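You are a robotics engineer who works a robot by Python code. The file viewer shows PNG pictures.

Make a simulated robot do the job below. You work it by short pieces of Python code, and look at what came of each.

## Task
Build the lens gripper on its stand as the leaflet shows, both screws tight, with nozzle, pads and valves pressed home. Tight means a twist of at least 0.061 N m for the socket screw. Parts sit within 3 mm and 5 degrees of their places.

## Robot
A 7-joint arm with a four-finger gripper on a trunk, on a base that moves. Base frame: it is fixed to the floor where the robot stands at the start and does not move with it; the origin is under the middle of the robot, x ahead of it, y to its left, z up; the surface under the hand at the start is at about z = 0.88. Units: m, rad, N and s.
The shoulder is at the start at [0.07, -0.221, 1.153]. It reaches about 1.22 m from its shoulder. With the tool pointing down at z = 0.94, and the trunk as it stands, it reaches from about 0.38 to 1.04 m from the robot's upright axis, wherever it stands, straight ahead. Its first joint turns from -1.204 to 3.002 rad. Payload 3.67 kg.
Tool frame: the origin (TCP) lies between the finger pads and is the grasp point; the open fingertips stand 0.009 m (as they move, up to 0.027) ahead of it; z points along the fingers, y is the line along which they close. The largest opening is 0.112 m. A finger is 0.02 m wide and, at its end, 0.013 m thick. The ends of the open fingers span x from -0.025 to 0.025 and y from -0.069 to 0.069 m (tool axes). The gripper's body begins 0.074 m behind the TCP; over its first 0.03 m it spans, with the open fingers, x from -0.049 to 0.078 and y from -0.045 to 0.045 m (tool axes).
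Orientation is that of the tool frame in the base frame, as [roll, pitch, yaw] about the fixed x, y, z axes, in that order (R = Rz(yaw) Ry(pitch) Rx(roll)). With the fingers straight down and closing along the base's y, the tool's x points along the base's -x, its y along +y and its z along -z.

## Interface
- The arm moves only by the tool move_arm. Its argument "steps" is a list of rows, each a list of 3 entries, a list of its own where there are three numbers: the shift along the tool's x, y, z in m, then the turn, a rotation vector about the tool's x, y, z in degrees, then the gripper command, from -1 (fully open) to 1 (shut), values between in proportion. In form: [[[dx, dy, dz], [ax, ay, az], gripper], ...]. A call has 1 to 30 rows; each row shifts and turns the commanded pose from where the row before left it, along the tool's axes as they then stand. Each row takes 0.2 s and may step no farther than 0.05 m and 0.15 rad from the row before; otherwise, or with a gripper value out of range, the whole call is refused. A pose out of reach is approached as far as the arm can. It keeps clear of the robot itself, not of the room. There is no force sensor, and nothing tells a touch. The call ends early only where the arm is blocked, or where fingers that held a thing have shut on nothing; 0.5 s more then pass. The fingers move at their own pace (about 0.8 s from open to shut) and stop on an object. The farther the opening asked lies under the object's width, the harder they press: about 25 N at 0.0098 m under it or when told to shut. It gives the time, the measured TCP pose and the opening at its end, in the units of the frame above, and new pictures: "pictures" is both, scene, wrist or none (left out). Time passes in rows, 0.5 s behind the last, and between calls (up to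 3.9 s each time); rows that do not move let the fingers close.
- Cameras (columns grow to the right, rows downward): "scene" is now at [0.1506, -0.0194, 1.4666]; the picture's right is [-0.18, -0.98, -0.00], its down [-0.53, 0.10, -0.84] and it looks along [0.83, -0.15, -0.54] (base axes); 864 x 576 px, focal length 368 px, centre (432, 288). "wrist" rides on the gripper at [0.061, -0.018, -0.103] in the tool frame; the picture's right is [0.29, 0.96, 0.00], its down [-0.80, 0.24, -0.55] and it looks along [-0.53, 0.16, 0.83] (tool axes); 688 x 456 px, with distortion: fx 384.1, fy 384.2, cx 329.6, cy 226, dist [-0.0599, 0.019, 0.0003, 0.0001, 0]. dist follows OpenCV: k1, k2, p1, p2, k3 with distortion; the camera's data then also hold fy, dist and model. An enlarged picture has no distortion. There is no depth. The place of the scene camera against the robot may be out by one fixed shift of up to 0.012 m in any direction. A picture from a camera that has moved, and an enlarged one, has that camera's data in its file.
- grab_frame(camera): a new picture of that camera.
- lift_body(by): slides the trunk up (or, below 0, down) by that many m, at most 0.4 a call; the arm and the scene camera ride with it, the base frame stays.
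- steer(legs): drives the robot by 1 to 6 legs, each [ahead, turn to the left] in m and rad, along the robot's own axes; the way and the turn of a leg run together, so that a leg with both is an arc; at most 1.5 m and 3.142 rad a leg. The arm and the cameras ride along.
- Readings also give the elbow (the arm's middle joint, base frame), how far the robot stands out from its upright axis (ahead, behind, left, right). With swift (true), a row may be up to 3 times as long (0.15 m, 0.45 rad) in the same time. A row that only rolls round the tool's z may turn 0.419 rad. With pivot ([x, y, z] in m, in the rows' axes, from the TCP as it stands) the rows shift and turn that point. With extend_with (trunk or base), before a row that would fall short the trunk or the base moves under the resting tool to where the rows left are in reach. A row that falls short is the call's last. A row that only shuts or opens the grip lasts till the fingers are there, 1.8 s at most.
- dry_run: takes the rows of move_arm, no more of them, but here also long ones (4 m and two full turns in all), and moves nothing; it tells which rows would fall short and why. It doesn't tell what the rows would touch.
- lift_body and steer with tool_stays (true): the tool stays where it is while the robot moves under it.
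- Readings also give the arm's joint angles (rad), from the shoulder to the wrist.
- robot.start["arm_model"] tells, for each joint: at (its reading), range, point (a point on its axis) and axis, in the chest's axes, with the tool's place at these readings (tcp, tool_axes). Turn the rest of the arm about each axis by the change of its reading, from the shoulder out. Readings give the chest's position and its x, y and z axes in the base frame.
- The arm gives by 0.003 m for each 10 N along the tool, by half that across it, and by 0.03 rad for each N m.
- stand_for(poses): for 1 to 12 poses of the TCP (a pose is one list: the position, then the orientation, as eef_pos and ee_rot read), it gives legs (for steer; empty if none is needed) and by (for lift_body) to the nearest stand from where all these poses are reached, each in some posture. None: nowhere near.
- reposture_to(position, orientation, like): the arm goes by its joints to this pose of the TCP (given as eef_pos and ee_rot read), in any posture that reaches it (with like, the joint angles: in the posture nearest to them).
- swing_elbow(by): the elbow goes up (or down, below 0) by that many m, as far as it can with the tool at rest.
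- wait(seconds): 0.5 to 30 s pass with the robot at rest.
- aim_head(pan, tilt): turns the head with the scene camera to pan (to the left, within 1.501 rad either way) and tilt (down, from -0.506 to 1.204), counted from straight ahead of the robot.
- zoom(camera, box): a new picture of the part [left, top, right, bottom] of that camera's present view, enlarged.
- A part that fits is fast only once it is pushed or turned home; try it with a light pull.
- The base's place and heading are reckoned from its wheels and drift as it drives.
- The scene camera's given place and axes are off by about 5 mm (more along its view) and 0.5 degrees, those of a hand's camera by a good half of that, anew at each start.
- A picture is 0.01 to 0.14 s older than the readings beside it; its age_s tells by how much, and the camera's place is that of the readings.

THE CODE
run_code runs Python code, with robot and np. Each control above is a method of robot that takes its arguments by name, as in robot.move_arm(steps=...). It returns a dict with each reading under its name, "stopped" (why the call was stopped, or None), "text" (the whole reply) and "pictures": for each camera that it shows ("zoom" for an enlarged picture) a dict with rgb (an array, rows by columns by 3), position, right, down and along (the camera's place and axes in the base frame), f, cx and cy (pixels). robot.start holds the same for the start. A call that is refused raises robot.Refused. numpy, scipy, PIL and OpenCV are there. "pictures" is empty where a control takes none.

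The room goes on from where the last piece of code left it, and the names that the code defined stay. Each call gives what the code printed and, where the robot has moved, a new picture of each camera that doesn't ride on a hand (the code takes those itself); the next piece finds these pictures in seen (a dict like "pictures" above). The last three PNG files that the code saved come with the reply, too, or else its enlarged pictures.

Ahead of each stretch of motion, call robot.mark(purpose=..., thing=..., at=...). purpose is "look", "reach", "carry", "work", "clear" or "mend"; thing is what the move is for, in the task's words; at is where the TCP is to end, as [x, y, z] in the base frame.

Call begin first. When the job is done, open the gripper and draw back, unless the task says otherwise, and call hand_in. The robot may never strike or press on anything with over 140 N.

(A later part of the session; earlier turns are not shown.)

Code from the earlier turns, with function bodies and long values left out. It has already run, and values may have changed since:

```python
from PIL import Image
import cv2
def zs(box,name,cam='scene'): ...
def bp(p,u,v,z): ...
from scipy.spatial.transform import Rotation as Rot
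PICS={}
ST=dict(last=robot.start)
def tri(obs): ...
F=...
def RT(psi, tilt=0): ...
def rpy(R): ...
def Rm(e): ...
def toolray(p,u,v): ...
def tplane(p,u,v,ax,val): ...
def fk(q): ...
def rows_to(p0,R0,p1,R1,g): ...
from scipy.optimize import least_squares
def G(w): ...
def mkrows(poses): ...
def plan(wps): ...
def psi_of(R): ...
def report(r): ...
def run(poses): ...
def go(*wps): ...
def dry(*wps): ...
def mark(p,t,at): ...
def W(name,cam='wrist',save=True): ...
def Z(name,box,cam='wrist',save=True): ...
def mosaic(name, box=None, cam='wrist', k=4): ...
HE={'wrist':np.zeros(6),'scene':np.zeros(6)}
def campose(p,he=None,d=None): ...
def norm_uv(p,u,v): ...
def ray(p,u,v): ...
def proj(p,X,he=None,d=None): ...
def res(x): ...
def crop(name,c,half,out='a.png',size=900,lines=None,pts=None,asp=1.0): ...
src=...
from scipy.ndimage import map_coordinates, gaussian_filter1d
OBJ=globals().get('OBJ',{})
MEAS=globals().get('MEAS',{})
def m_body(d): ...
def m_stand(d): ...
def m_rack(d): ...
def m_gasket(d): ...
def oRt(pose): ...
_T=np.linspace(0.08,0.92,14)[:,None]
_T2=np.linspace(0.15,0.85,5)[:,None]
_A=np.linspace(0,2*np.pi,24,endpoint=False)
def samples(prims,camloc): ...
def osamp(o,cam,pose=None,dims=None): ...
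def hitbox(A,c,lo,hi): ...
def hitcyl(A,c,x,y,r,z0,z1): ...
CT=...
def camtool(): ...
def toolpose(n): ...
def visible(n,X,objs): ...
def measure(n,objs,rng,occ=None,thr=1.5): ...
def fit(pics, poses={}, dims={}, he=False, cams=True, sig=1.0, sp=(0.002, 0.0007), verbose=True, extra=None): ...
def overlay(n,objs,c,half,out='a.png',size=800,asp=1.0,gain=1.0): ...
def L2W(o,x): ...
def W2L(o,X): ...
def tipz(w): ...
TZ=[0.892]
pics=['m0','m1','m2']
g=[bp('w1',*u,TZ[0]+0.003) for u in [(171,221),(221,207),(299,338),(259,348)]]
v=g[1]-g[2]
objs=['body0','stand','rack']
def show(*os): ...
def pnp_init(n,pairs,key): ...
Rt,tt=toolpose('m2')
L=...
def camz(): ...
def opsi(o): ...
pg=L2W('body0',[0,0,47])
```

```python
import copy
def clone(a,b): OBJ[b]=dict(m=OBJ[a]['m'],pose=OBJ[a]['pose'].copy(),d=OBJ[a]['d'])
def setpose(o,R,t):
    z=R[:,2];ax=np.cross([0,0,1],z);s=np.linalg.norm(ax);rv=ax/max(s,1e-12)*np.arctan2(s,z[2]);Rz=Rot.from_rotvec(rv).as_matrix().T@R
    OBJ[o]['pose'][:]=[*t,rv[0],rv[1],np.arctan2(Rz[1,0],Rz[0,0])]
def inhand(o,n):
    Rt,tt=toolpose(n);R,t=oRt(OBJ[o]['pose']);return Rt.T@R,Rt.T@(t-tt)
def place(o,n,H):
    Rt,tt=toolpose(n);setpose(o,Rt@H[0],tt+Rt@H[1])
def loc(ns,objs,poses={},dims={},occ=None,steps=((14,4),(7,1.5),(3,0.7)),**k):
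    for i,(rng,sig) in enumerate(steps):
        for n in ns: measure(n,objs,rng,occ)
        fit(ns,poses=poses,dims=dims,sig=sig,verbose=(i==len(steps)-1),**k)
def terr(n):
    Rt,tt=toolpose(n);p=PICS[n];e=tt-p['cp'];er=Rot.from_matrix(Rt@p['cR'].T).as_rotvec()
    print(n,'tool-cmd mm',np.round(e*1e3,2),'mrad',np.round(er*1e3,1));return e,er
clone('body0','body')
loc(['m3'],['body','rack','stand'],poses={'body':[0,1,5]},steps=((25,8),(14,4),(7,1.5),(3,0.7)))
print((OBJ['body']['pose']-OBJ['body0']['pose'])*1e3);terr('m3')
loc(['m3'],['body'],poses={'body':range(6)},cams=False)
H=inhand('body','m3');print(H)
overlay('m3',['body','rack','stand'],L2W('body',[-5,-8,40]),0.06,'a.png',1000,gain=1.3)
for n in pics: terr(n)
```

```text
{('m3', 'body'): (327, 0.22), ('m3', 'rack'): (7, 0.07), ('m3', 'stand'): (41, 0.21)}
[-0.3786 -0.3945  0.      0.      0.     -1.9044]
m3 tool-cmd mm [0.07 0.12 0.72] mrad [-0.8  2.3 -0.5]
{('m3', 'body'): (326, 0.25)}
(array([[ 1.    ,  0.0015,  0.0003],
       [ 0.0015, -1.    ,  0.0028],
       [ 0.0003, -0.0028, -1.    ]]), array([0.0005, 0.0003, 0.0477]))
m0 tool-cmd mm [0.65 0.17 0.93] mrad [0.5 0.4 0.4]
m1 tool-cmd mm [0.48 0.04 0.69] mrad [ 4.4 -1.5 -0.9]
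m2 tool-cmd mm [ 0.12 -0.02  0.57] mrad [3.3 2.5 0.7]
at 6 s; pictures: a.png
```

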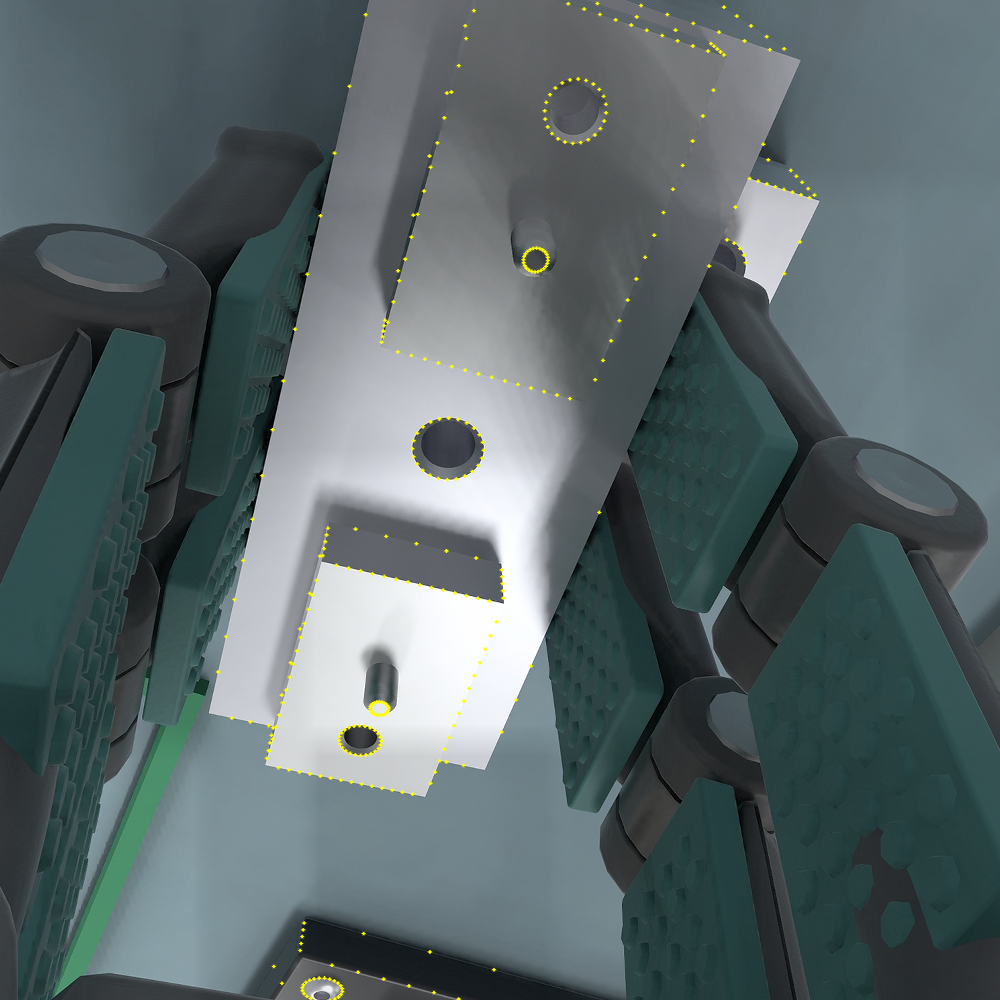

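```python
def arc(p1,R1,g1=None,zc=None,up=0.012,dn=0.012,vmax=0.045,g_from=0.0):
    # straight up, round over, straight down; eased
    p0,R0,g0=ST['p'].copy(),ST['R'].copy(),ST['g'];p1=np.array(p1,float);g1=g0 if g1 is None else g1
    a=p0+[0,0,up];b=p1+[0,0,dn];zc=max(a[2],b[2])+0.02 if zc is None else zc
    from scipy.interpolate import BSpline
    A=np.r_[a[:2],zc];B=np.r_[b[:2],zc];D=B-A;k=min(0.33,0.05/max(np.linalg.norm(D),1e-6))
    C=np.array([a,A,A+D*k,B-D*k,B,b]);sp=BSpline([0,0,0,1,2,3,4,4,4],C,2)
    P=np.vstack([p0,sp(np.linspace(0,4,200)),p1]);s=np.r_[0,np.cumsum(np.linalg.norm(np.diff(P,axis=0),axis=1))];L=s[-1]
    rv=Rot.from_matrix(R0.T@R1).as_rotvec()
    for n in range(3,31):
        u=np.arange(1,n+1)/n;ta=min(0.5,2.6/n);v=1/(1-ta)
        ss=L*np.where(u<ta,v*u*u/(2*ta),np.where(u>1-ta,1-v*(1-u)**2/(2*ta),v*(u-ta/2)))
        Q=np.c_[[np.interp(ss,s,P[:,i]) for i in range(3)]].T
        u0,u1=np.interp([up,L-dn],np.r_[0,ss],np.r_[0,u]);f=np.clip((u-u0)/(u1-u0),0,1)
        if np.diff(np.r_[0,ss]).max()<=vmax and np.diff(np.r_[0,f]).max()*np.linalg.norm(rv)<=0.148: break
    return [(Q[i],R0@Rot.from_rotvec(rv*f[i]).as_matrix(),g0+(g1-g0)*f[i]) for i in range(n)]
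def tool_for(H,R,t):
    Rt=R@H[0].T;return t-Rt@H[1],Rt
E0=np.array([0.0001,0.0001,0.0007])
Rs,ts=oRt(OBJ['stand']['pose'])
p,R=tool_for(H,Rs,L2W('stand',[0,0,45]))
mark('carry','gripper body',p-[0,0,0.015])
r=run(arc(p-E0,R,up=0.02,dn=0.008))
W('w4');mosaic('m4',[100,0,600,420]);place('body','m4',H)
loc(['m4'],['body','stand'],poses={'body':range(6)})
terr('m4');print(W2L('stand',L2W('body',[[-24,0,0],[24,0,0]])),OBJ['body']['pose'][3:5]);print(inhand('body','m4'))
```

```text
t 8.4 stop None cmd [ 0.6511 -0.4052  0.9723] psi 263.4 err mm [0.8 1.5 2.2] mrad [-0.8 -1.1 -0.6] open 0.0401 q7 -1.871 chest 1.1523
{('m4', 'body'): (345, 0.23), ('m4', 'stand'): (31, 0.18)}
m4 tool-cmd mm [1.12 0.93 2.72] mrad [ 0.4 -1.9  0.4]
[[-24.9978   1.0051  47.0343]
 [ 23.0022   1.0268  46.9911]] [ 0.0007 -0.002 ]
(array([[ 1.    ,  0.0015,  0.0006],
       [ 0.0015, -1.    ,  0.0028],
       [ 0.0006, -0.0028, -1.    ]]), array([0.0005, 0.0003, 0.0477]))
at 8 s; pictures: scene, w4.png
```

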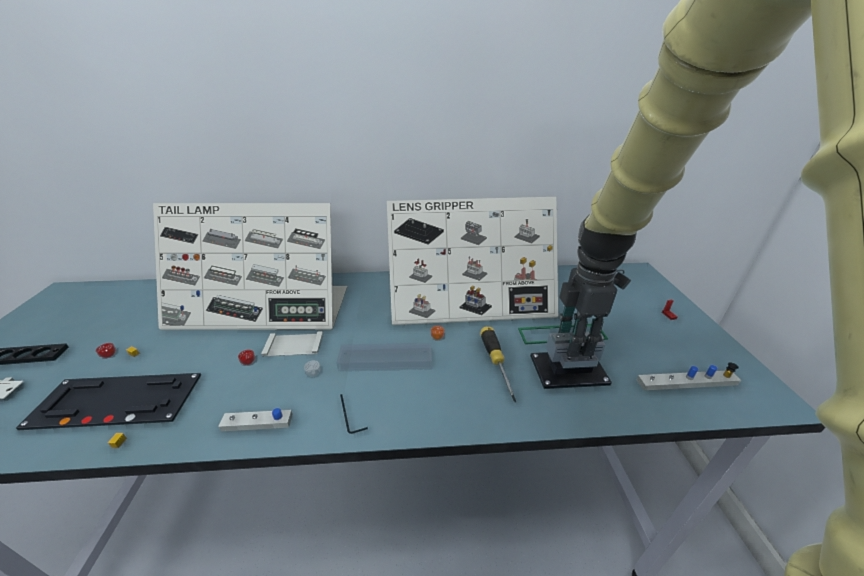

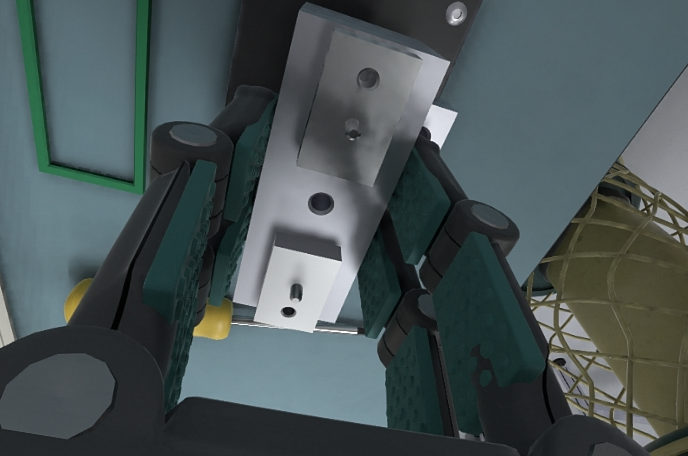

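```python
def m_gasket(d):
    a,b,w,h=d['lx'],d['ly'],d['w'],d['h'];B=[]
    for x,y in((a,b),(a-w,b-w)):
        for z in (0,h):
            c=[(-x,-y,z),(x,-y,z),(x,y,z),(-x,y,z)]
            B+=[('l',c[i],c[(i+1)%4]) for i in range(4)]
    return B+[('ob',-a,a,-b,-b+w,0,h),('ob',-a,a,b-w,b,0,h),('ob',-a,-a+w,-b,b,0,h),('ob',a-w,a,-b,b,0,h)]
OBJ['gasket']['m']=m_gasket;OBJ['gasket']['d'].update(h=3,w=4)
loc(pics,['gasket'],poses={'gasket':[0,1,5]},dims={'gasket':['lx','ly']},cams=False,steps=((10,3),(5,1)))
loc(pics,['gasket'],poses={'gasket':[0,1,5]},dims={'gasket':'all'},cams=False,steps=((5,1.5),(3,0.7),(2,0.5)));show('gasket')
def smos(name,c,half=0.08):
    p=W('_s','scene',False);uv=proj(p,c);hp=half*368/np.linalg.norm(c-p['position'])*1.15
    hx=max(hp,72);hy=max(hp,48)
    return mosaic(name,[uv[0]-hx,uv[1]-hy,uv[0]+hx,uv[1]+hy],'scene',6)
loc(['m4'],['body','stand','gasket'],poses={'body':range(6)})
terr('m4');print(W2L('stand',L2W('body',[[-24,0,0],[24,0,0]])))
smos('s4',L2W('stand',[0,0,40]))['tool']='m4'
loc(['m4','s4'],['body','stand','gasket'],poses={'body':range(6)},steps=((7,1.5),(3,0.7)))
terr('m4');print(W2L('stand',L2W('body',[[-24,0,0],[24,0,0]])))
overlay('s4',['body','stand'],L2W('stand',[0,0,40]),0.08,'a.png',900,asp=0.7,gain=1.3)
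```

```text
{('m0', 'gasket'): (168, 1.01), ('m1', 'gasket'): (147, 0.97), ('m2', 'gasket'): (97, 0.45)}
{('m0', 'gasket'): (153, 0.11), ('m1', 'gasket'): (152, 0.25), ('m2', 'gasket'): (107, 0.44)}
gasket [ 0.762  -0.448   0.8803] [  0.     0.   -95.69] {'lx': 99.5, 'ly': 28.0, 'w': 5.07, 'h': 3.85}
{('m4', 'body'): (345, 0.23), ('m4', 'stand'): (31, 0.19), ('m4', 'gasket'): (12, 0.29)}
m4 tool-cmd mm [1.09 0.92 2.78] mrad [ 0.6 -2.4  0.4]
[[-24.9912   0.9998  47.105 ]
 [ 23.0088   1.0203  47.0533]]
{('m4', 'body'): (344, 0.22), ('m4', 'stand'): (31, 0.18), ('m4', 'gasket'): (12, 0.36), ('s4', 'body'): (221, 0.23), ('s4', 'stand'): (165, 0.54), ('s4', 'gasket'): (73, 0.65)}
m4 tool-cmd mm [1.13 0.75 2.85] mrad [ 2.4 -2.1  0.1]
[[-24.919    1.0386  47.2093]
 [ 23.0808   1.0425  47.0676]]
at 8 s; pictures: a.png
```

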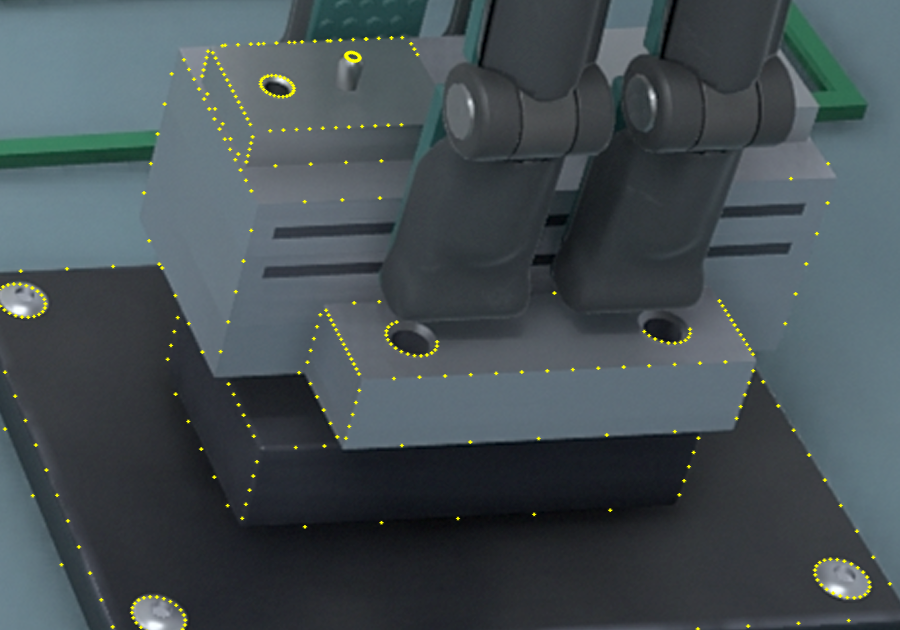

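```python
d=L2W('stand',[0,0,42])-OBJ['body']['pose'][:3]
p=ST['p']+d
r=go((p,None,None),(p-[0,0,0.0125],None,None,0.0035))
mosaic('m5',[100,0,600,340]);place('body','m5',H)
smos('s5',L2W('stand',[0,0,40]))['tool']='m5'
loc(['m5','s5'],['body','stand','gasket'],poses={'body':range(6)})
terr('m5');print(W2L('stand',L2W('body',[[-24,0,0],[24,0,0]])),OBJ['body']['pose'][3:5]);print(inhand('body','m5')[1])
```

```text
t 9.7 stop None cmd [ 0.6499 -0.406   0.9547] psi 263.4 err mm [0.2 0.6 4.1] mrad [ 1.4  0.7 -2.6] open 0.0401 q7 -1.885 chest 1.1544
{('m5', 'body'): (339, 0.19), ('m5', 'stand'): (33, 0.27), ('m5', 'gasket'): (9, 0.55), ('s5', 'body'): (225, 0.26), ('s5', 'stand'): (151, 0.51), ('s5', 'gasket'): (76, 0.67)}
m5 tool-cmd mm [1.31 0.37 3.54] mrad [ 3.6 -1.7 -0.4]
[[-23.6604   0.1821  30.2652]
 [ 24.3395   0.1665  30.1467]] [ 0.0024 -0.0007]
[0.0005 0.0004 0.0477]
at 10 s; pictures: scene, 162_zoom.png, 163_zoom.png, 165_zoom.png
```

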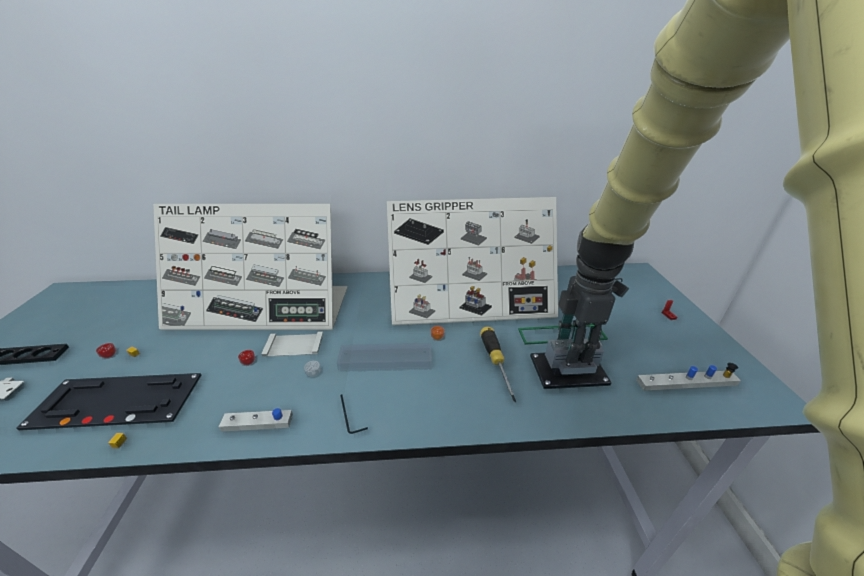

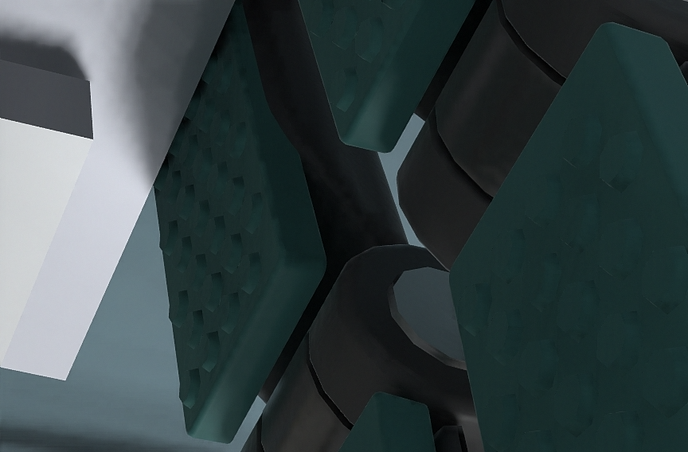

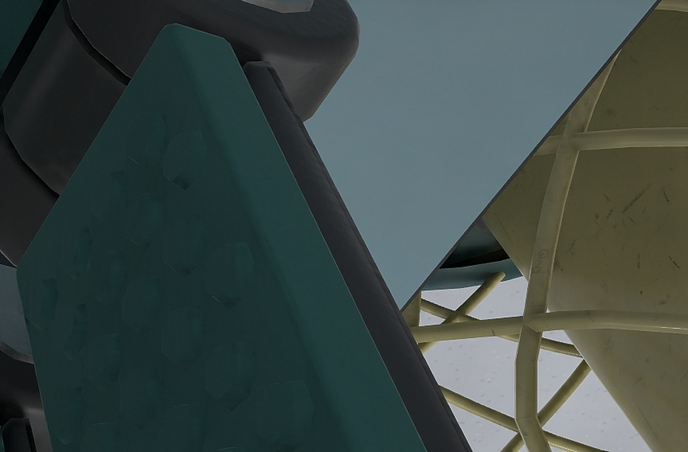

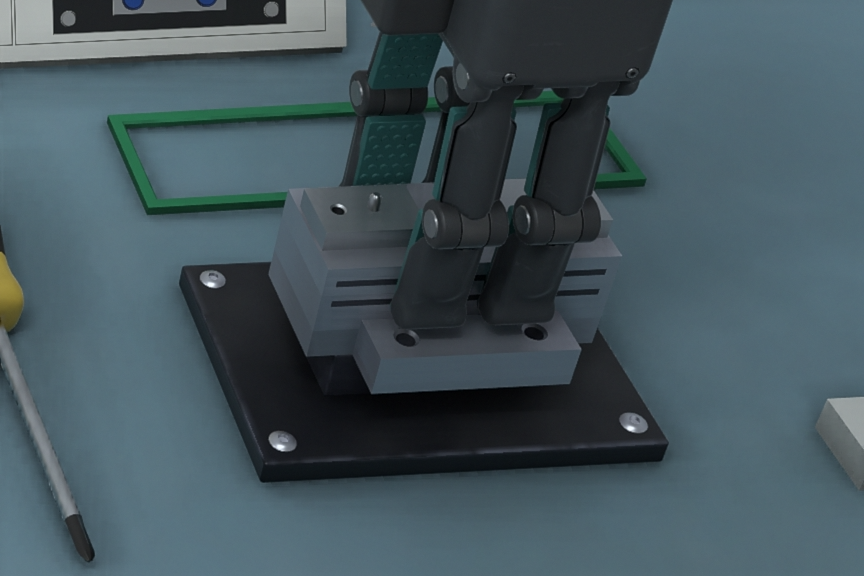

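```python
for k in ['noz','val1','val2','scr1','scr2']: print(k,W2L('rack',tri(F[k])[0]))
def sheet(items,out='a.png',size=450,gain=1.3):
    ims=[]
    for it in items:
        n,c,h=it[:3]
        if len(it)>3:
            overlay(n,it[3],c,h,'/tmp/x.png',size,gain=gain);ims.append(np.array(Image.open('/tmp/x.png')))
        else: ims.append((255*(crop(n,c,h,None,size)/255.)**(1/gain)).astype(np.uint8))
    Image.fromarray(np.hstack(ims)).save(out)
c=L2W('rack',[80,0,30])
sheet([('m0',c,0.02),('s2',c,0.025),('m2',c,0.025)],'a.png',gain=1.6)
sheet([('m3',L2W('rack',[40,0,28]),0.02),('m1',L2W('rack',[-40,0,18]),0.01),('s2',L2W('rack',[-80,0,18]),0.01)],'b.png')
```

```text
noz [79.2784 -0.4267 43.8978]
val1 [-0.6212 -0.1534 41.2432]
val2 [39.5461 -0.0967 41.2088]
scr1 [-80.2323  -0.3019  22.1061]
scr2 [-40.2173   0.0124  21.9839]
at 10 s; pictures: a.png, b.png
```

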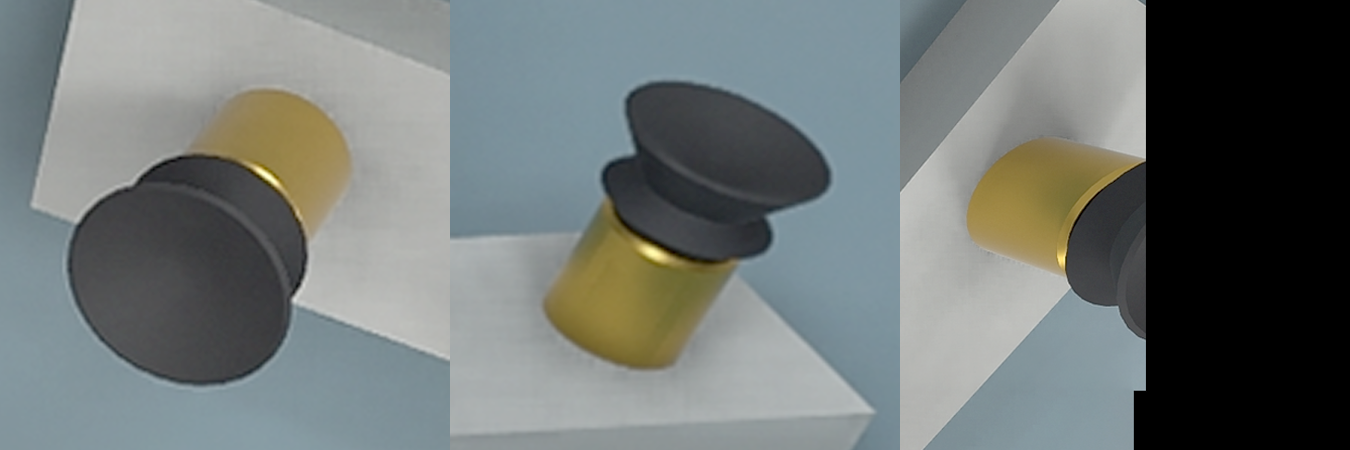

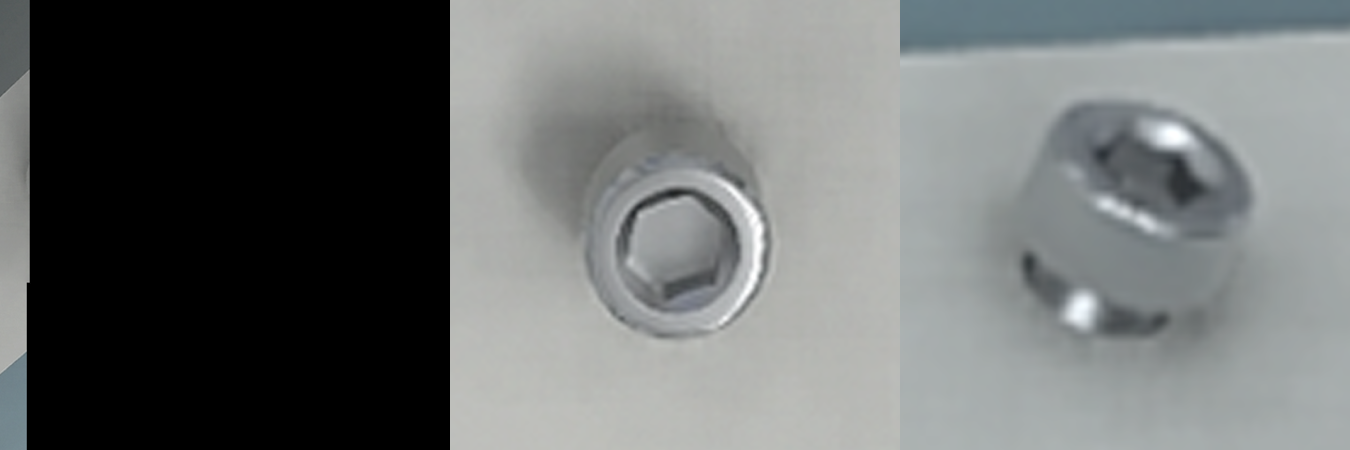

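```python
def m_noz(d): return [('y',0,0,d['r'],0,d['h']),('c',0,0,0,d['r']),('c',0,0,d['z1'],d['r1']),('oy',0,0,d['r1'],d['z1']-0.4,d['z1']+0.4),('c',0,0,d['z2'],d['r2']),('oy',0,0,d['r2'],d['z2']-0.5,d['z2']),('oy',0,0,5.5,d['h'],d['z2'])]
def m_val(d): return [('y',0,0,d['r'],0,d['h']-d['ch']),('c',0,0,0,d['r']),('c',0,0,d['z1'],d['r']),('c',0,0,d['h'],d['rt'])]
def m_scr(d): return [('y',0,0,d['r'],0,4.5),('c',0,0,4.5,d['r']),('c',0,0,5,d['ri']),('y',0,0,2.4,-d['L'],0)]
def mk(o,m,p,d,yaw=0): OBJ[o]=dict(m=m,pose=np.array([*p,0,0,yaw],float),d=d)
mk('noz',m_noz,L2W('rack',[80,0,14]),dict(r=6,h=13,z1=19,r1=7.5,z2=30,r2=9))
dv=dict(r=7,h=28,ch=1,z1=6,rt=6);mk('val1',m_val,L2W('rack',[0,0,14]),dv);mk('val2',m_val,L2W('rack',[40,0,14]),dv)
dsc=dict(r=4.25,ri=2.7,L=14);mk('scr1',m_scr,L2W('rack',[-80,0,17]),dsc);mk('scr2',m_scr,L2W('rack',[-40,0,17]),dsc)
ns=['m0','m1','m2','s2']
loc(ns,['noz','val1','val2'],poses={o:[0,1] for o in ['noz','val1','val2']},dims={'noz':['r','z1','r1','z2','r2'],'val1':['r','h','z1','rt']},cams=False,steps=((6,2),(4,1),(2,0.7)),occ=['rack'])
loc(ns,['scr1','scr2'],poses={o:[0,1,2] for o in ['scr1','scr2']},dims={'scr1':['r','ri']},cams=False,steps=((3,1),(2,0.7)),occ=['rack'])
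show('noz','val1','scr1')
for o in ['noz','val1','val2','scr1','scr2']: print(o,W2L('rack',OBJ[o]['pose'][:3]))
sheet([('m0',c,0.02,['noz']),('s2',c,0.025,['noz']),('m2',L2W('rack',[40,0,28]),0.025,['val2'])],'a.png',gain=1.6)
Z('leaf',[538,207,556,219],'scene');
```

```text
{('m0', 'noz'): (72, 0.25), ('m0', 'val1'): (70, 0.15), ('m0', 'val2'): (74, 0.18), ('m1', 'val1'): (77, 0.28), ('m2', 'noz'): (56, 0.39), ('m2', 'val2'): (76, 0.25), ('s2', 'noz'): (80, 0.27), ('s2', 'val1'): (75, 0.27), ('s2', 'val2'): (76, 0.33)}
{('m0', 'scr1'): (74, 0.59), ('m0', 'scr2'): (74, 0.69), ('m1', 'scr1'): (75, 0.45), ('m1', 'scr2'): (70, 0.38), ('m2', 'scr1'): (4, 0.62), ('m2', 'scr2'): (40, 0.32), ('s2', 'scr1'): (67, 0.42), ('s2', 'scr2'): (75, 0.38)}
noz [ 0.5652 -0.7077  0.8943] [0. 0. 0.] {'r': 6.41, 'h': 13.0, 'z1': 18.8, 'r1': 7.93, 'z2': 28.79, 'r2': 9.44}
val1 [ 0.5744 -0.6282  0.8943] [0. 0. 0.] {'r': 6.43, 'h': 26.95, 'ch': 1.0, 'z1': 6.94, 'rt': 6.49}
scr1 [ 0.5838 -0.5487  0.8972] [0. 0. 0.] {'r': 3.96, 'ri': 2.7, 'L': 14.0}
noz [80.0246  0.0799 14.    ]
val1 [ 0.0109  0.031  14.    ]
val2 [40.0104  0.0279 14.    ]
scr1 [-80.045    0.1532  16.8921]
scr2 [-39.9717   0.1346  17.1368]
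at 10 s; pictures: x.png, a.png, leaf.png
```

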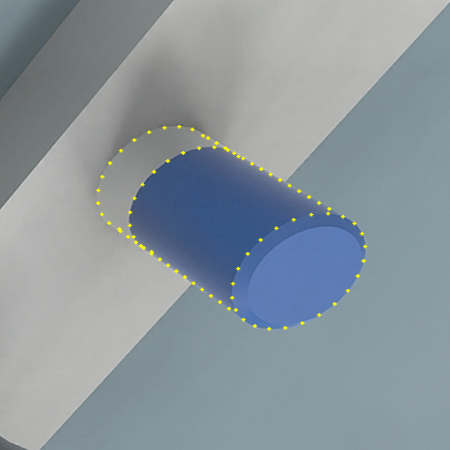

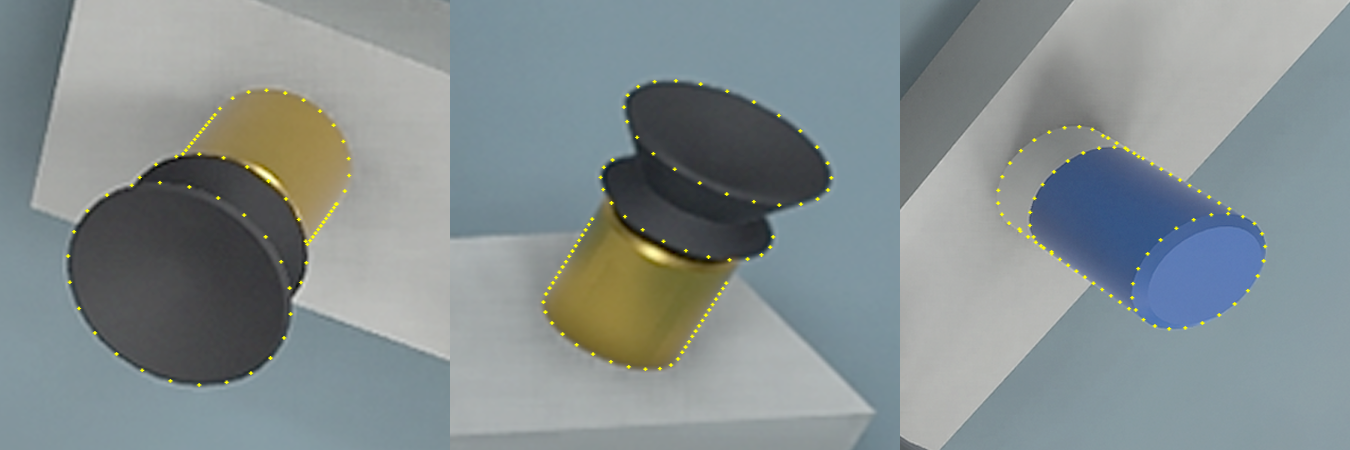

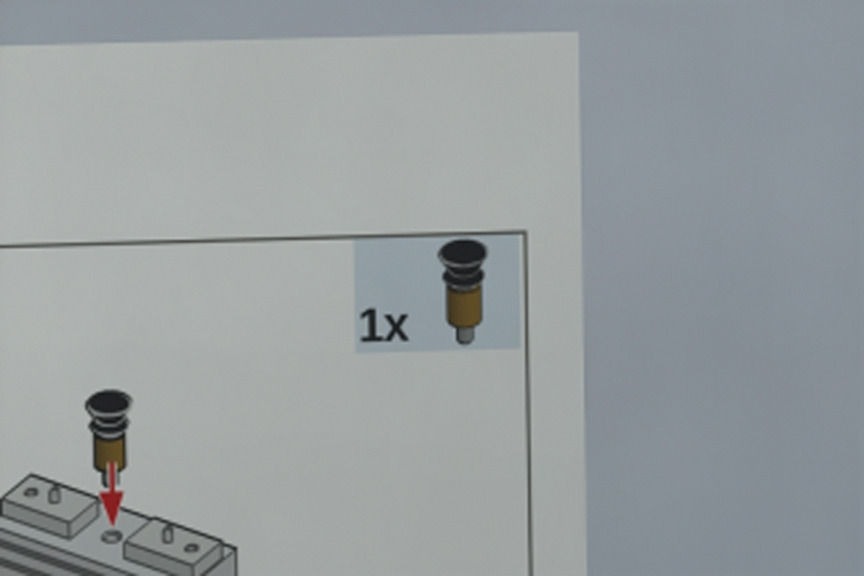

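```python
dv.update(r=6.47,h=27,ch=0,z1=7,rt=6.47);dsc.update(r=4.2)
mark('clear','gripper body',ST['p']+[0,0,0.035])
go((ST['p']+[0,0,0.002],None,G(0.058)),(None,None,None))
pg=OBJ['noz']['pose'][:3]+[0,0,0.041]
mark('reach','nozzle',pg)
r=run(arc(pg+[0,0,0.022],RT(263.3),G(0.036),up=0.028,dn=0.006))
W('w6');mosaic('m6',[200,0,520,340],k=4)
loc(['m6'],['rack','noz','val1','val2']);e,er=terr('m6')
Rt,tt=toolpose('m6')
smos('s6',tt-[0,0,0.02],0.05)['tool']='m6'
loc(['s6'],['rack','val1'],occ=['noz','val2'])
def fbox(n,w=None):
    Rt,tt=toolpose(n);w=PICS[n]['open']*500;z=tipz(w/500)*1e3
    return [(np.array([[x0,w*s,z],[x1,w*s,z],[x1,(w+13)*s,z],[x0,(w+13)*s,z],[x0,w*s,z]])*1e-3)@Rt.T+tt for s in(-1,1) for x0,x1 in((-25,-5),(5,25))]
crop('s6',tt-[0,0,0.025],0.055,'a.png',700,lines=fbox('m6'));crop('m6',tt-[0,0,0.025],0.04,'b.png',700,lines=fbox('m6'));
```

```text
t 10.3 stop None cmd [ 0.6499 -0.406   0.9567] psi 263.4 err mm [ 1.1 -0.2  1.5] mrad [ 1.4  0.7 -2.6] open 0.058 q7 -1.885 chest 1.1544
t 13.2 stop None cmd [ 0.5652 -0.7077  0.9573] psi 263.3 err mm [-0.4 -1.5  2.4] mrad [4.3 2.1 3.7] open 0.037 q7 -2.185 chest 1.1542
{('m6', 'rack'): (55, 0.27), ('m6', 'noz'): (60, 0.43), ('m6', 'val1'): (76, 0.14), ('m6', 'val2'): (77, 0.2)}
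m6 tool-cmd mm [ 0.19 -0.9   2.04] mrad [6.6 3.7 3.7]
{('s6', 'rack'): (37, 0.08), ('s6', 'val1'): (75, 0.29)}
at 13 s; pictures: scene, w6.png, a.png, b.png
```

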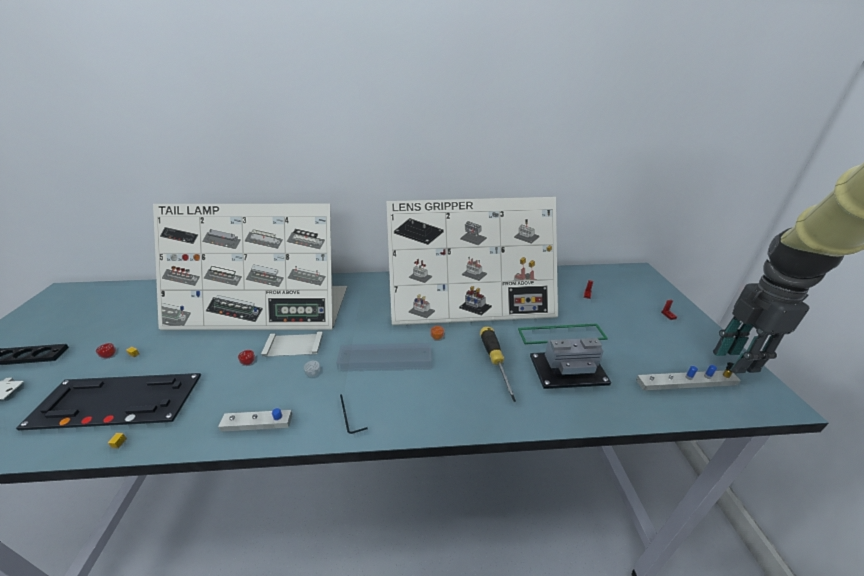

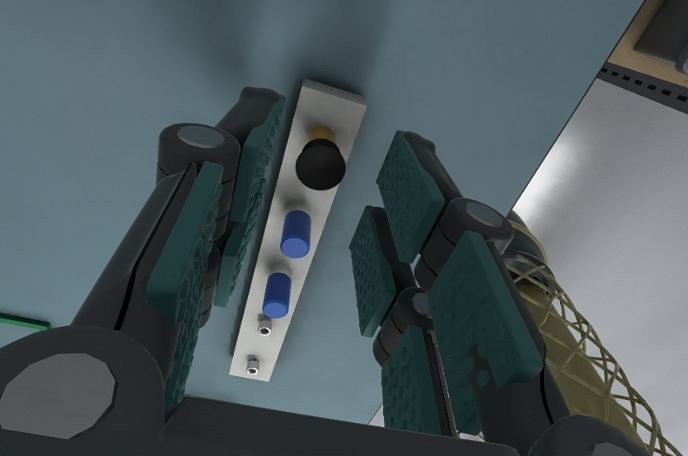

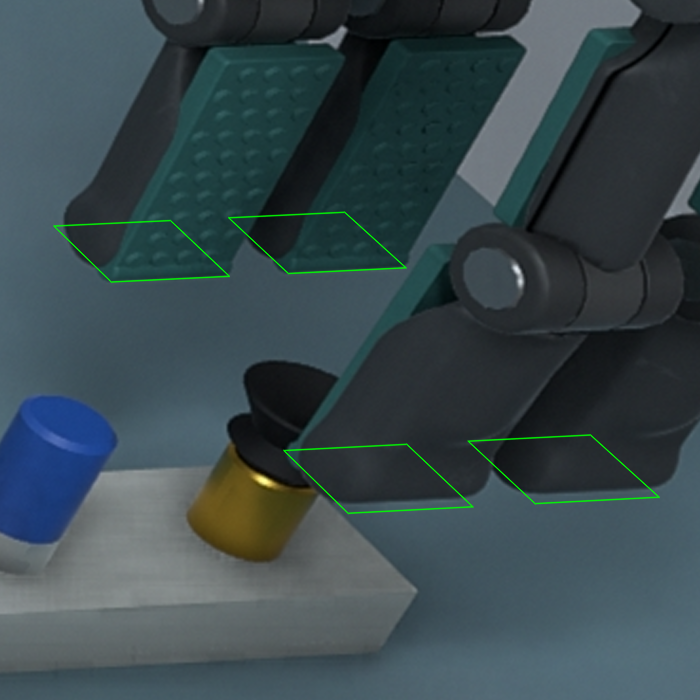

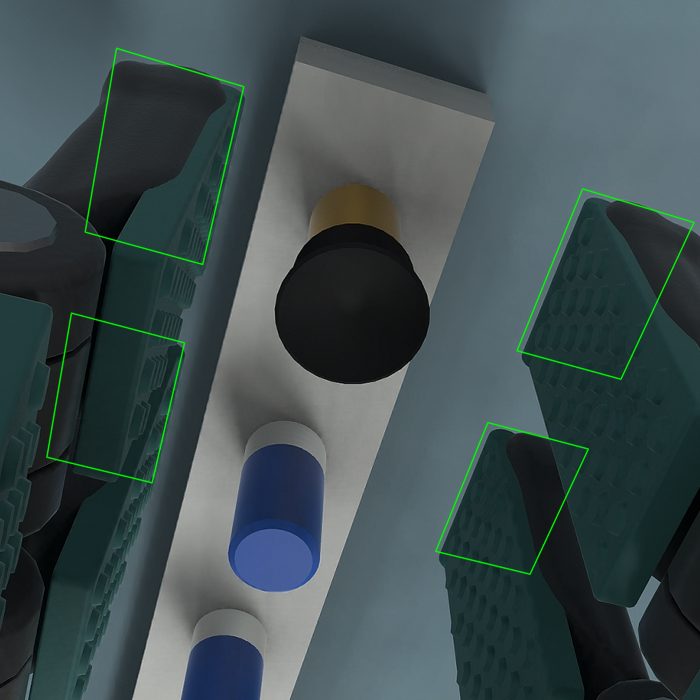

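```python
def corr(n,p,R):
    Rt,tt=toolpose(n);q=PICS[n];return np.array(p)-(tt-q['cp']),(Rt@q['cR'].T).T@R
p,R=corr('m6',pg,RT(263.3))
go((p,R,G(0.028),0.011),(None,None,G(0.021)),(None,None,1.0))
W('w7');mosaic('m7',[240,40,420,400],k=4)
loc(['m7'],['rack','val1','val2'],occ=['noz']);terr('m7')
clone('noz','noz0')
loc(['m7'],['noz'],poses={'noz':[0,1,3,4]},cams=False);print((OBJ['noz']['pose']-OBJ['noz0']['pose'])*1e3,inhand('noz','m7')[1])
smos('s7',pg-[0,0,0.02],0.05)['tool']='m7'
sheet([('m7',pg-[0,0,0.02],0.03,['noz','rack']),('s7',pg-[0,0,0.02],0.04)],size=600)
```

```text
t 15.0 stop None cmd [ 0.565  -0.7068  0.9333] psi 263.1 err mm [ 0.1 -1.5  1.7] mrad [ 3.3  1.4 -1.6] open 0.0147 q7 -2.173 chest 1.1542
{('m7', 'rack'): (22, 0.08), ('m7', 'val1'): (18, 0.05), ('m7', 'val2'): (17, 0.11)}
m7 tool-cmd mm [ 0.92 -1.07  2.22] mrad [ 4.2  1.2 -1.2]
{('m7', 'noz'): (31, 0.27)}
[ -0.5228   0.1795   0.     -15.6667  28.1817   0.    ] [-0.0003  0.0014  0.0412]
at 15 s; pictures: scene, w7.png, x.png, a.png
```

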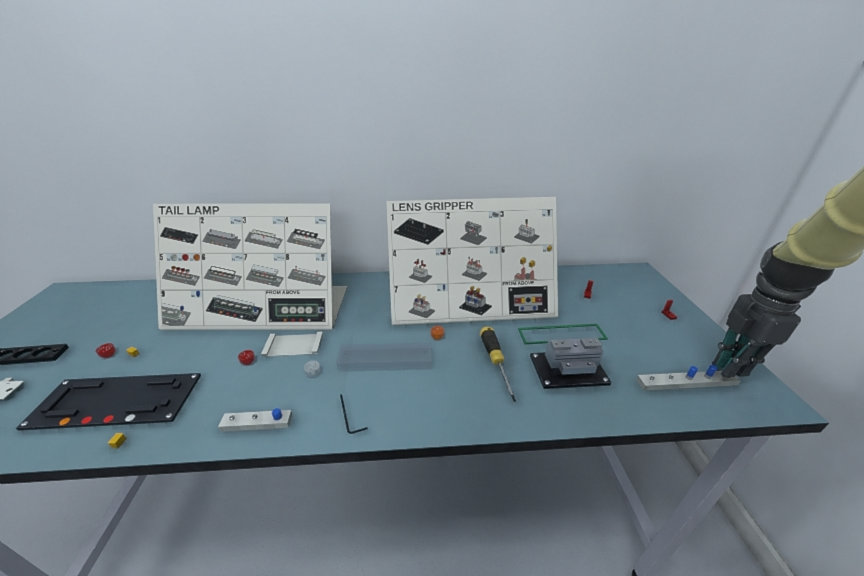

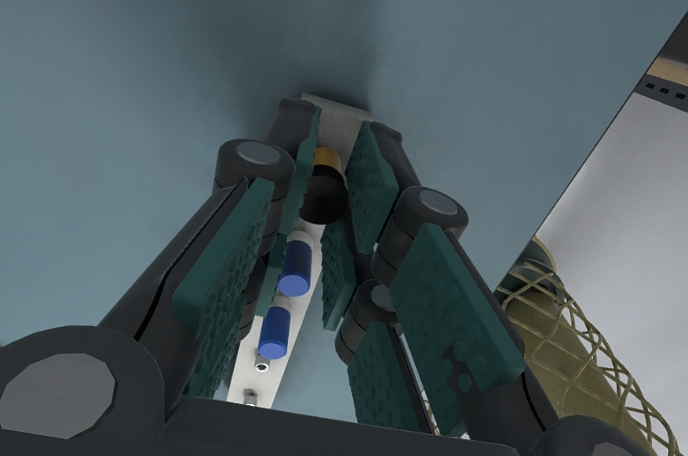

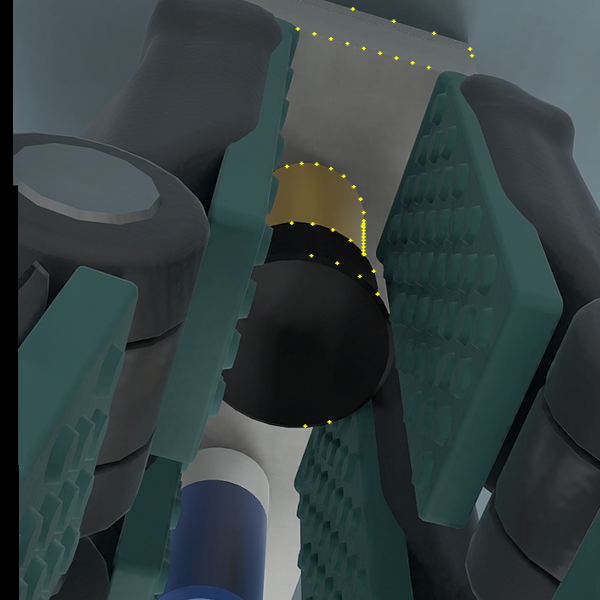

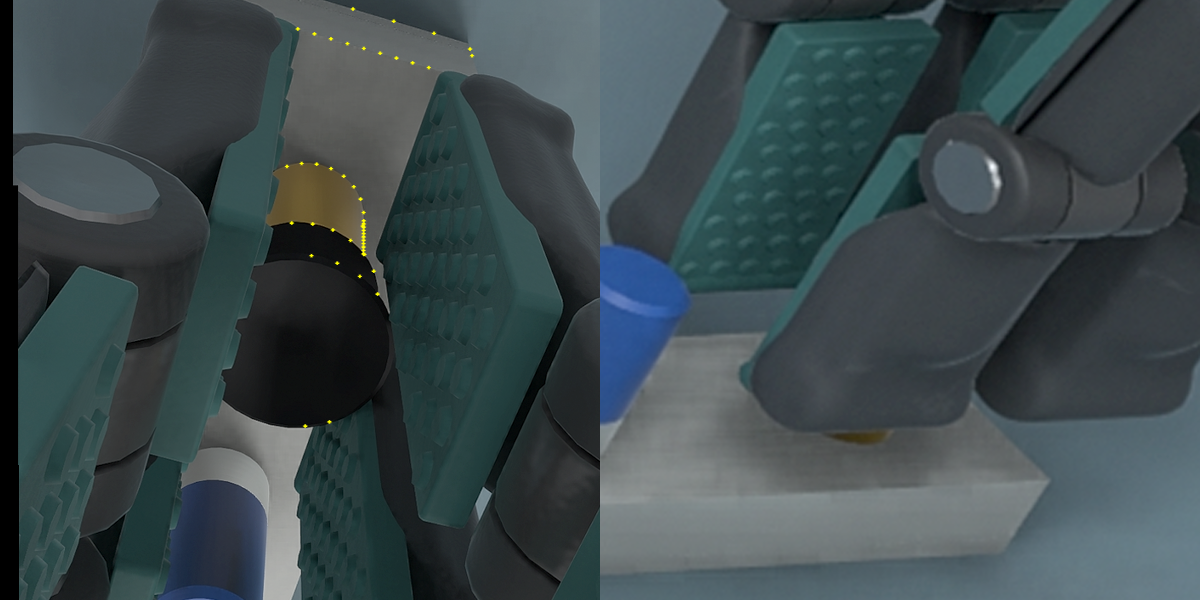

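```python
src=src.replace("for x0,x1 in((-26,-4),(4,26)):","for x0,x1 in((-25.3,-4.7),(4.7,25.3)):").replace("y=sorted([s*w,s*(w+16)]);ok&=~hitbox(A,cc,np.array([x0,y[0],zt-60])","y=sorted([s*(w+0.3),s*(w+13)]);ok&=~hitbox(A,cc,np.array([x0,y[0],zt-49])").replace("y=sorted([s*w,s*(w+28)]);ok&=~hitbox(A,cc,np.array([x0-2,y[0],zt-80]),np.array([x1+2,y[1],zt-48]))","y=sorted([s*(w+4.5),s*(w+22)]);ok&=~hitbox(A,cc,np.array([x0,y[0],zt-70]),np.array([x1,y[1],zt-48]))\n                y=sorted([s*(min(w,16)+6),s*(max(w,16)+22)]);ok&=~hitbox(A,cc,np.array([x0,y[0],-85]),np.array([x1,y[1],zt-70]))")
exec(src)
def sheet(items,out='a.png',size=450,gain=1.3):
    ims=[]
    for it in items:
        n,c,h=it[:3]
        if len(it)>3:
            overlay(n,it[3],c,h,'/tmp/x.bmp',size,gain=gain);ims.append(np.array(Image.open('/tmp/x.bmp')))
        else: ims.append((255*(crop(n,c,h,None,size)/255.)**(1/gain)).astype(np.uint8))
    Image.fromarray(np.hstack(ims)).save(out)
H=inhand('noz','m7')
pt=L2W('body',[0,0,40])+[0,0,0.041+0.016]
mark('carry','nozzle',pt-[0,0,0.016])
r=run(arc(pt-[0.0005,0.0005,0.0025],RT(263.3),up=0.018,dn=0.008))
W('w8',save=False);mosaic('m8',[160,0,500,330],k=4)
smos('s8',L2W('stand',[0,0,50]))['tool']='m8'
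place('noz','m8',H)
loc(['m8','s8'],['body','stand'],poses={'body':[0,1,2,5]},occ=['noz']);terr('m8');print(W2L('stand',L2W('body',[[-24,0,0],[24,0,0]])))
place('noz','m8',H)
loc(['m8','s8'],['noz'],poses={'noz':[0,1,2,3,4]},cams=False);print(inhand('noz','m8')[1],OBJ['noz']['pose'][3:5],W2L('body',L2W('noz',[[0,0,29],[0,0,0],[0,0,-9]])))
c=OBJ['noz']['pose'][:3]
sheet([('m8',c+[0,0,0.015],0.03,['noz','body']),('s8',c,0.025,['noz','body'])],size=600)
```

```text
t 18.6 stop None cmd [ 0.6502 -0.4065  1.005 ] psi 263.3 err mm [0.7 0.5 0.1] mrad [-0.9  0.5 -2.3] open 0.0147 q7 -1.881 chest 1.1544
{('m8', 'body'): (240, 0.18), ('m8', 'stand'): (35, 0.23), ('s8', 'body'): (374, 0.27), ('s8', 'stand'): (151, 0.35)}
m8 tool-cmd mm [1.01 0.2  1.36] mrad [ 3.3 -1.2  1.5]
[[-23.6936   0.1788  30.1211]
 [ 24.3063   0.196   30.0027]]
{('m8', 'noz'): (36, 0.19), ('s8', 'noz'): (17, 0.84)}
[-0.0001  0.0012  0.0407] [-0.011   0.0264] [[-0.4784  0.0655 84.3384]
 [-0.0024 -0.6701 55.3517]
 [ 0.1454 -0.8985 46.3558]]
at 19 s; pictures: scene, a.png
```

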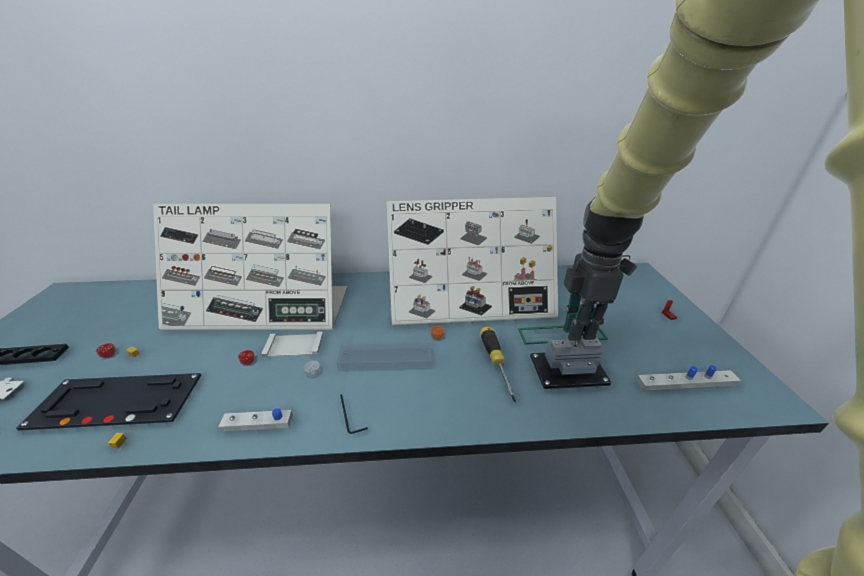

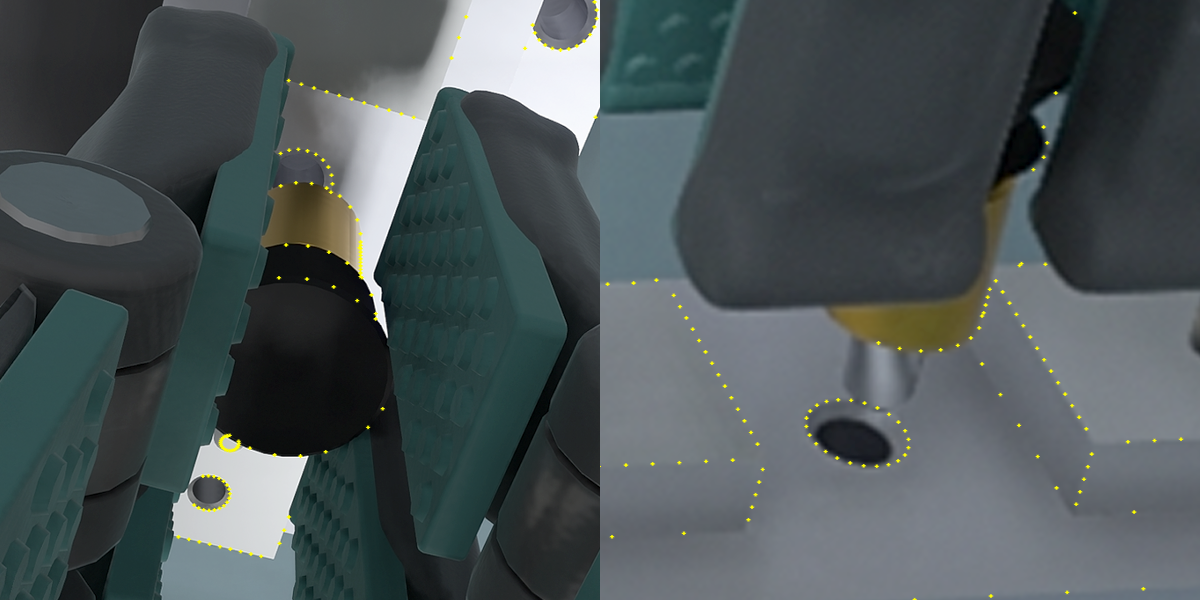

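```python
def cmd_for(o,n,Rd,td):
    # commanded tool pose that brings the held part o (as fitted in picture n) to Rd, td
    R,t=oRt(OBJ[o]['pose'])
    if Rd is None: Rd=Rot.from_rotvec([0,0,OBJ[o]['pose'][5]]).as_matrix()
    Rt,tt=toolpose(n);D=Rd@R.T;q=PICS[n]
    return q['cp']+(td+D@(tt-t)-tt),D@q['cR']
H=inhand('noz','m8')
p,R=cmd_for('noz','m8',None,L2W('body',[0,0,40]))
go((p+[0,0,0.0105],R,None),(p-[0,0,0.001],None,None,0.003))
def look(k,held=None,H=None,box=[160,0,500,330],stat=['body','stand'],occ=[],c=None,dof=[0,1,2,3,4]):
    m,s='m%d'%k,'s%d'%k
    mosaic(m,box,k=4);smos(s,L2W('stand',[0,0,60]) if c is None else c)['tool']=m
    if held: place(held,m,H)
    loc([m,s],stat,occ=occ+([held] if held else []));terr(m)
    if held:
        place(held,m,H);loc([m,s],[held],poses={held:dof},cams=False,occ=stat+occ)
        h=inhand(held,m);print('in hand',h[1]*1e3,'slip',(h[1]-H[1])*1e3,'tilt',OBJ[held]['pose'][3:5],'in body',W2L('body',OBJ[held]['pose'][:3]))
    return m,s
m,s=look(9,'noz',H)
c=OBJ['noz']['pose'][:3]
sheet([(m,c+[0,0,0.015],0.03,['noz','body']),(s,c,0.025,['noz','body'])],size=500)
```

```text
t 19.9 stop None cmd [ 0.6499 -0.407   0.9887] psi 263.3 err mm [0.7 0.5 6. ] mrad [-4.5 -4.2 -1.5] open 0.0147 q7 -1.89 chest 1.1546
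{('m9', 'body'): (237, 0.2), ('m9', 'stand'): (38, 0.23), ('s9', 'body'): (341, 0.23), ('s9', 'stand'): (152, 0.35)}
m9 tool-cmd mm [ 1.17 -0.68  6.47] mrad [-0.4 -5.7  1.5]
{('m9', 'noz'): (34, 0.23), ('s9', 'noz'): (9, 0.74)}
in hand [-0.6255  1.6727 40.4314] slip [-0.5245  0.4338 -0.2212] tilt [0.0202 0.0091] in body [ 0.4432  0.0204 44.3264]
at 20 s; pictures: scene, a.png
```

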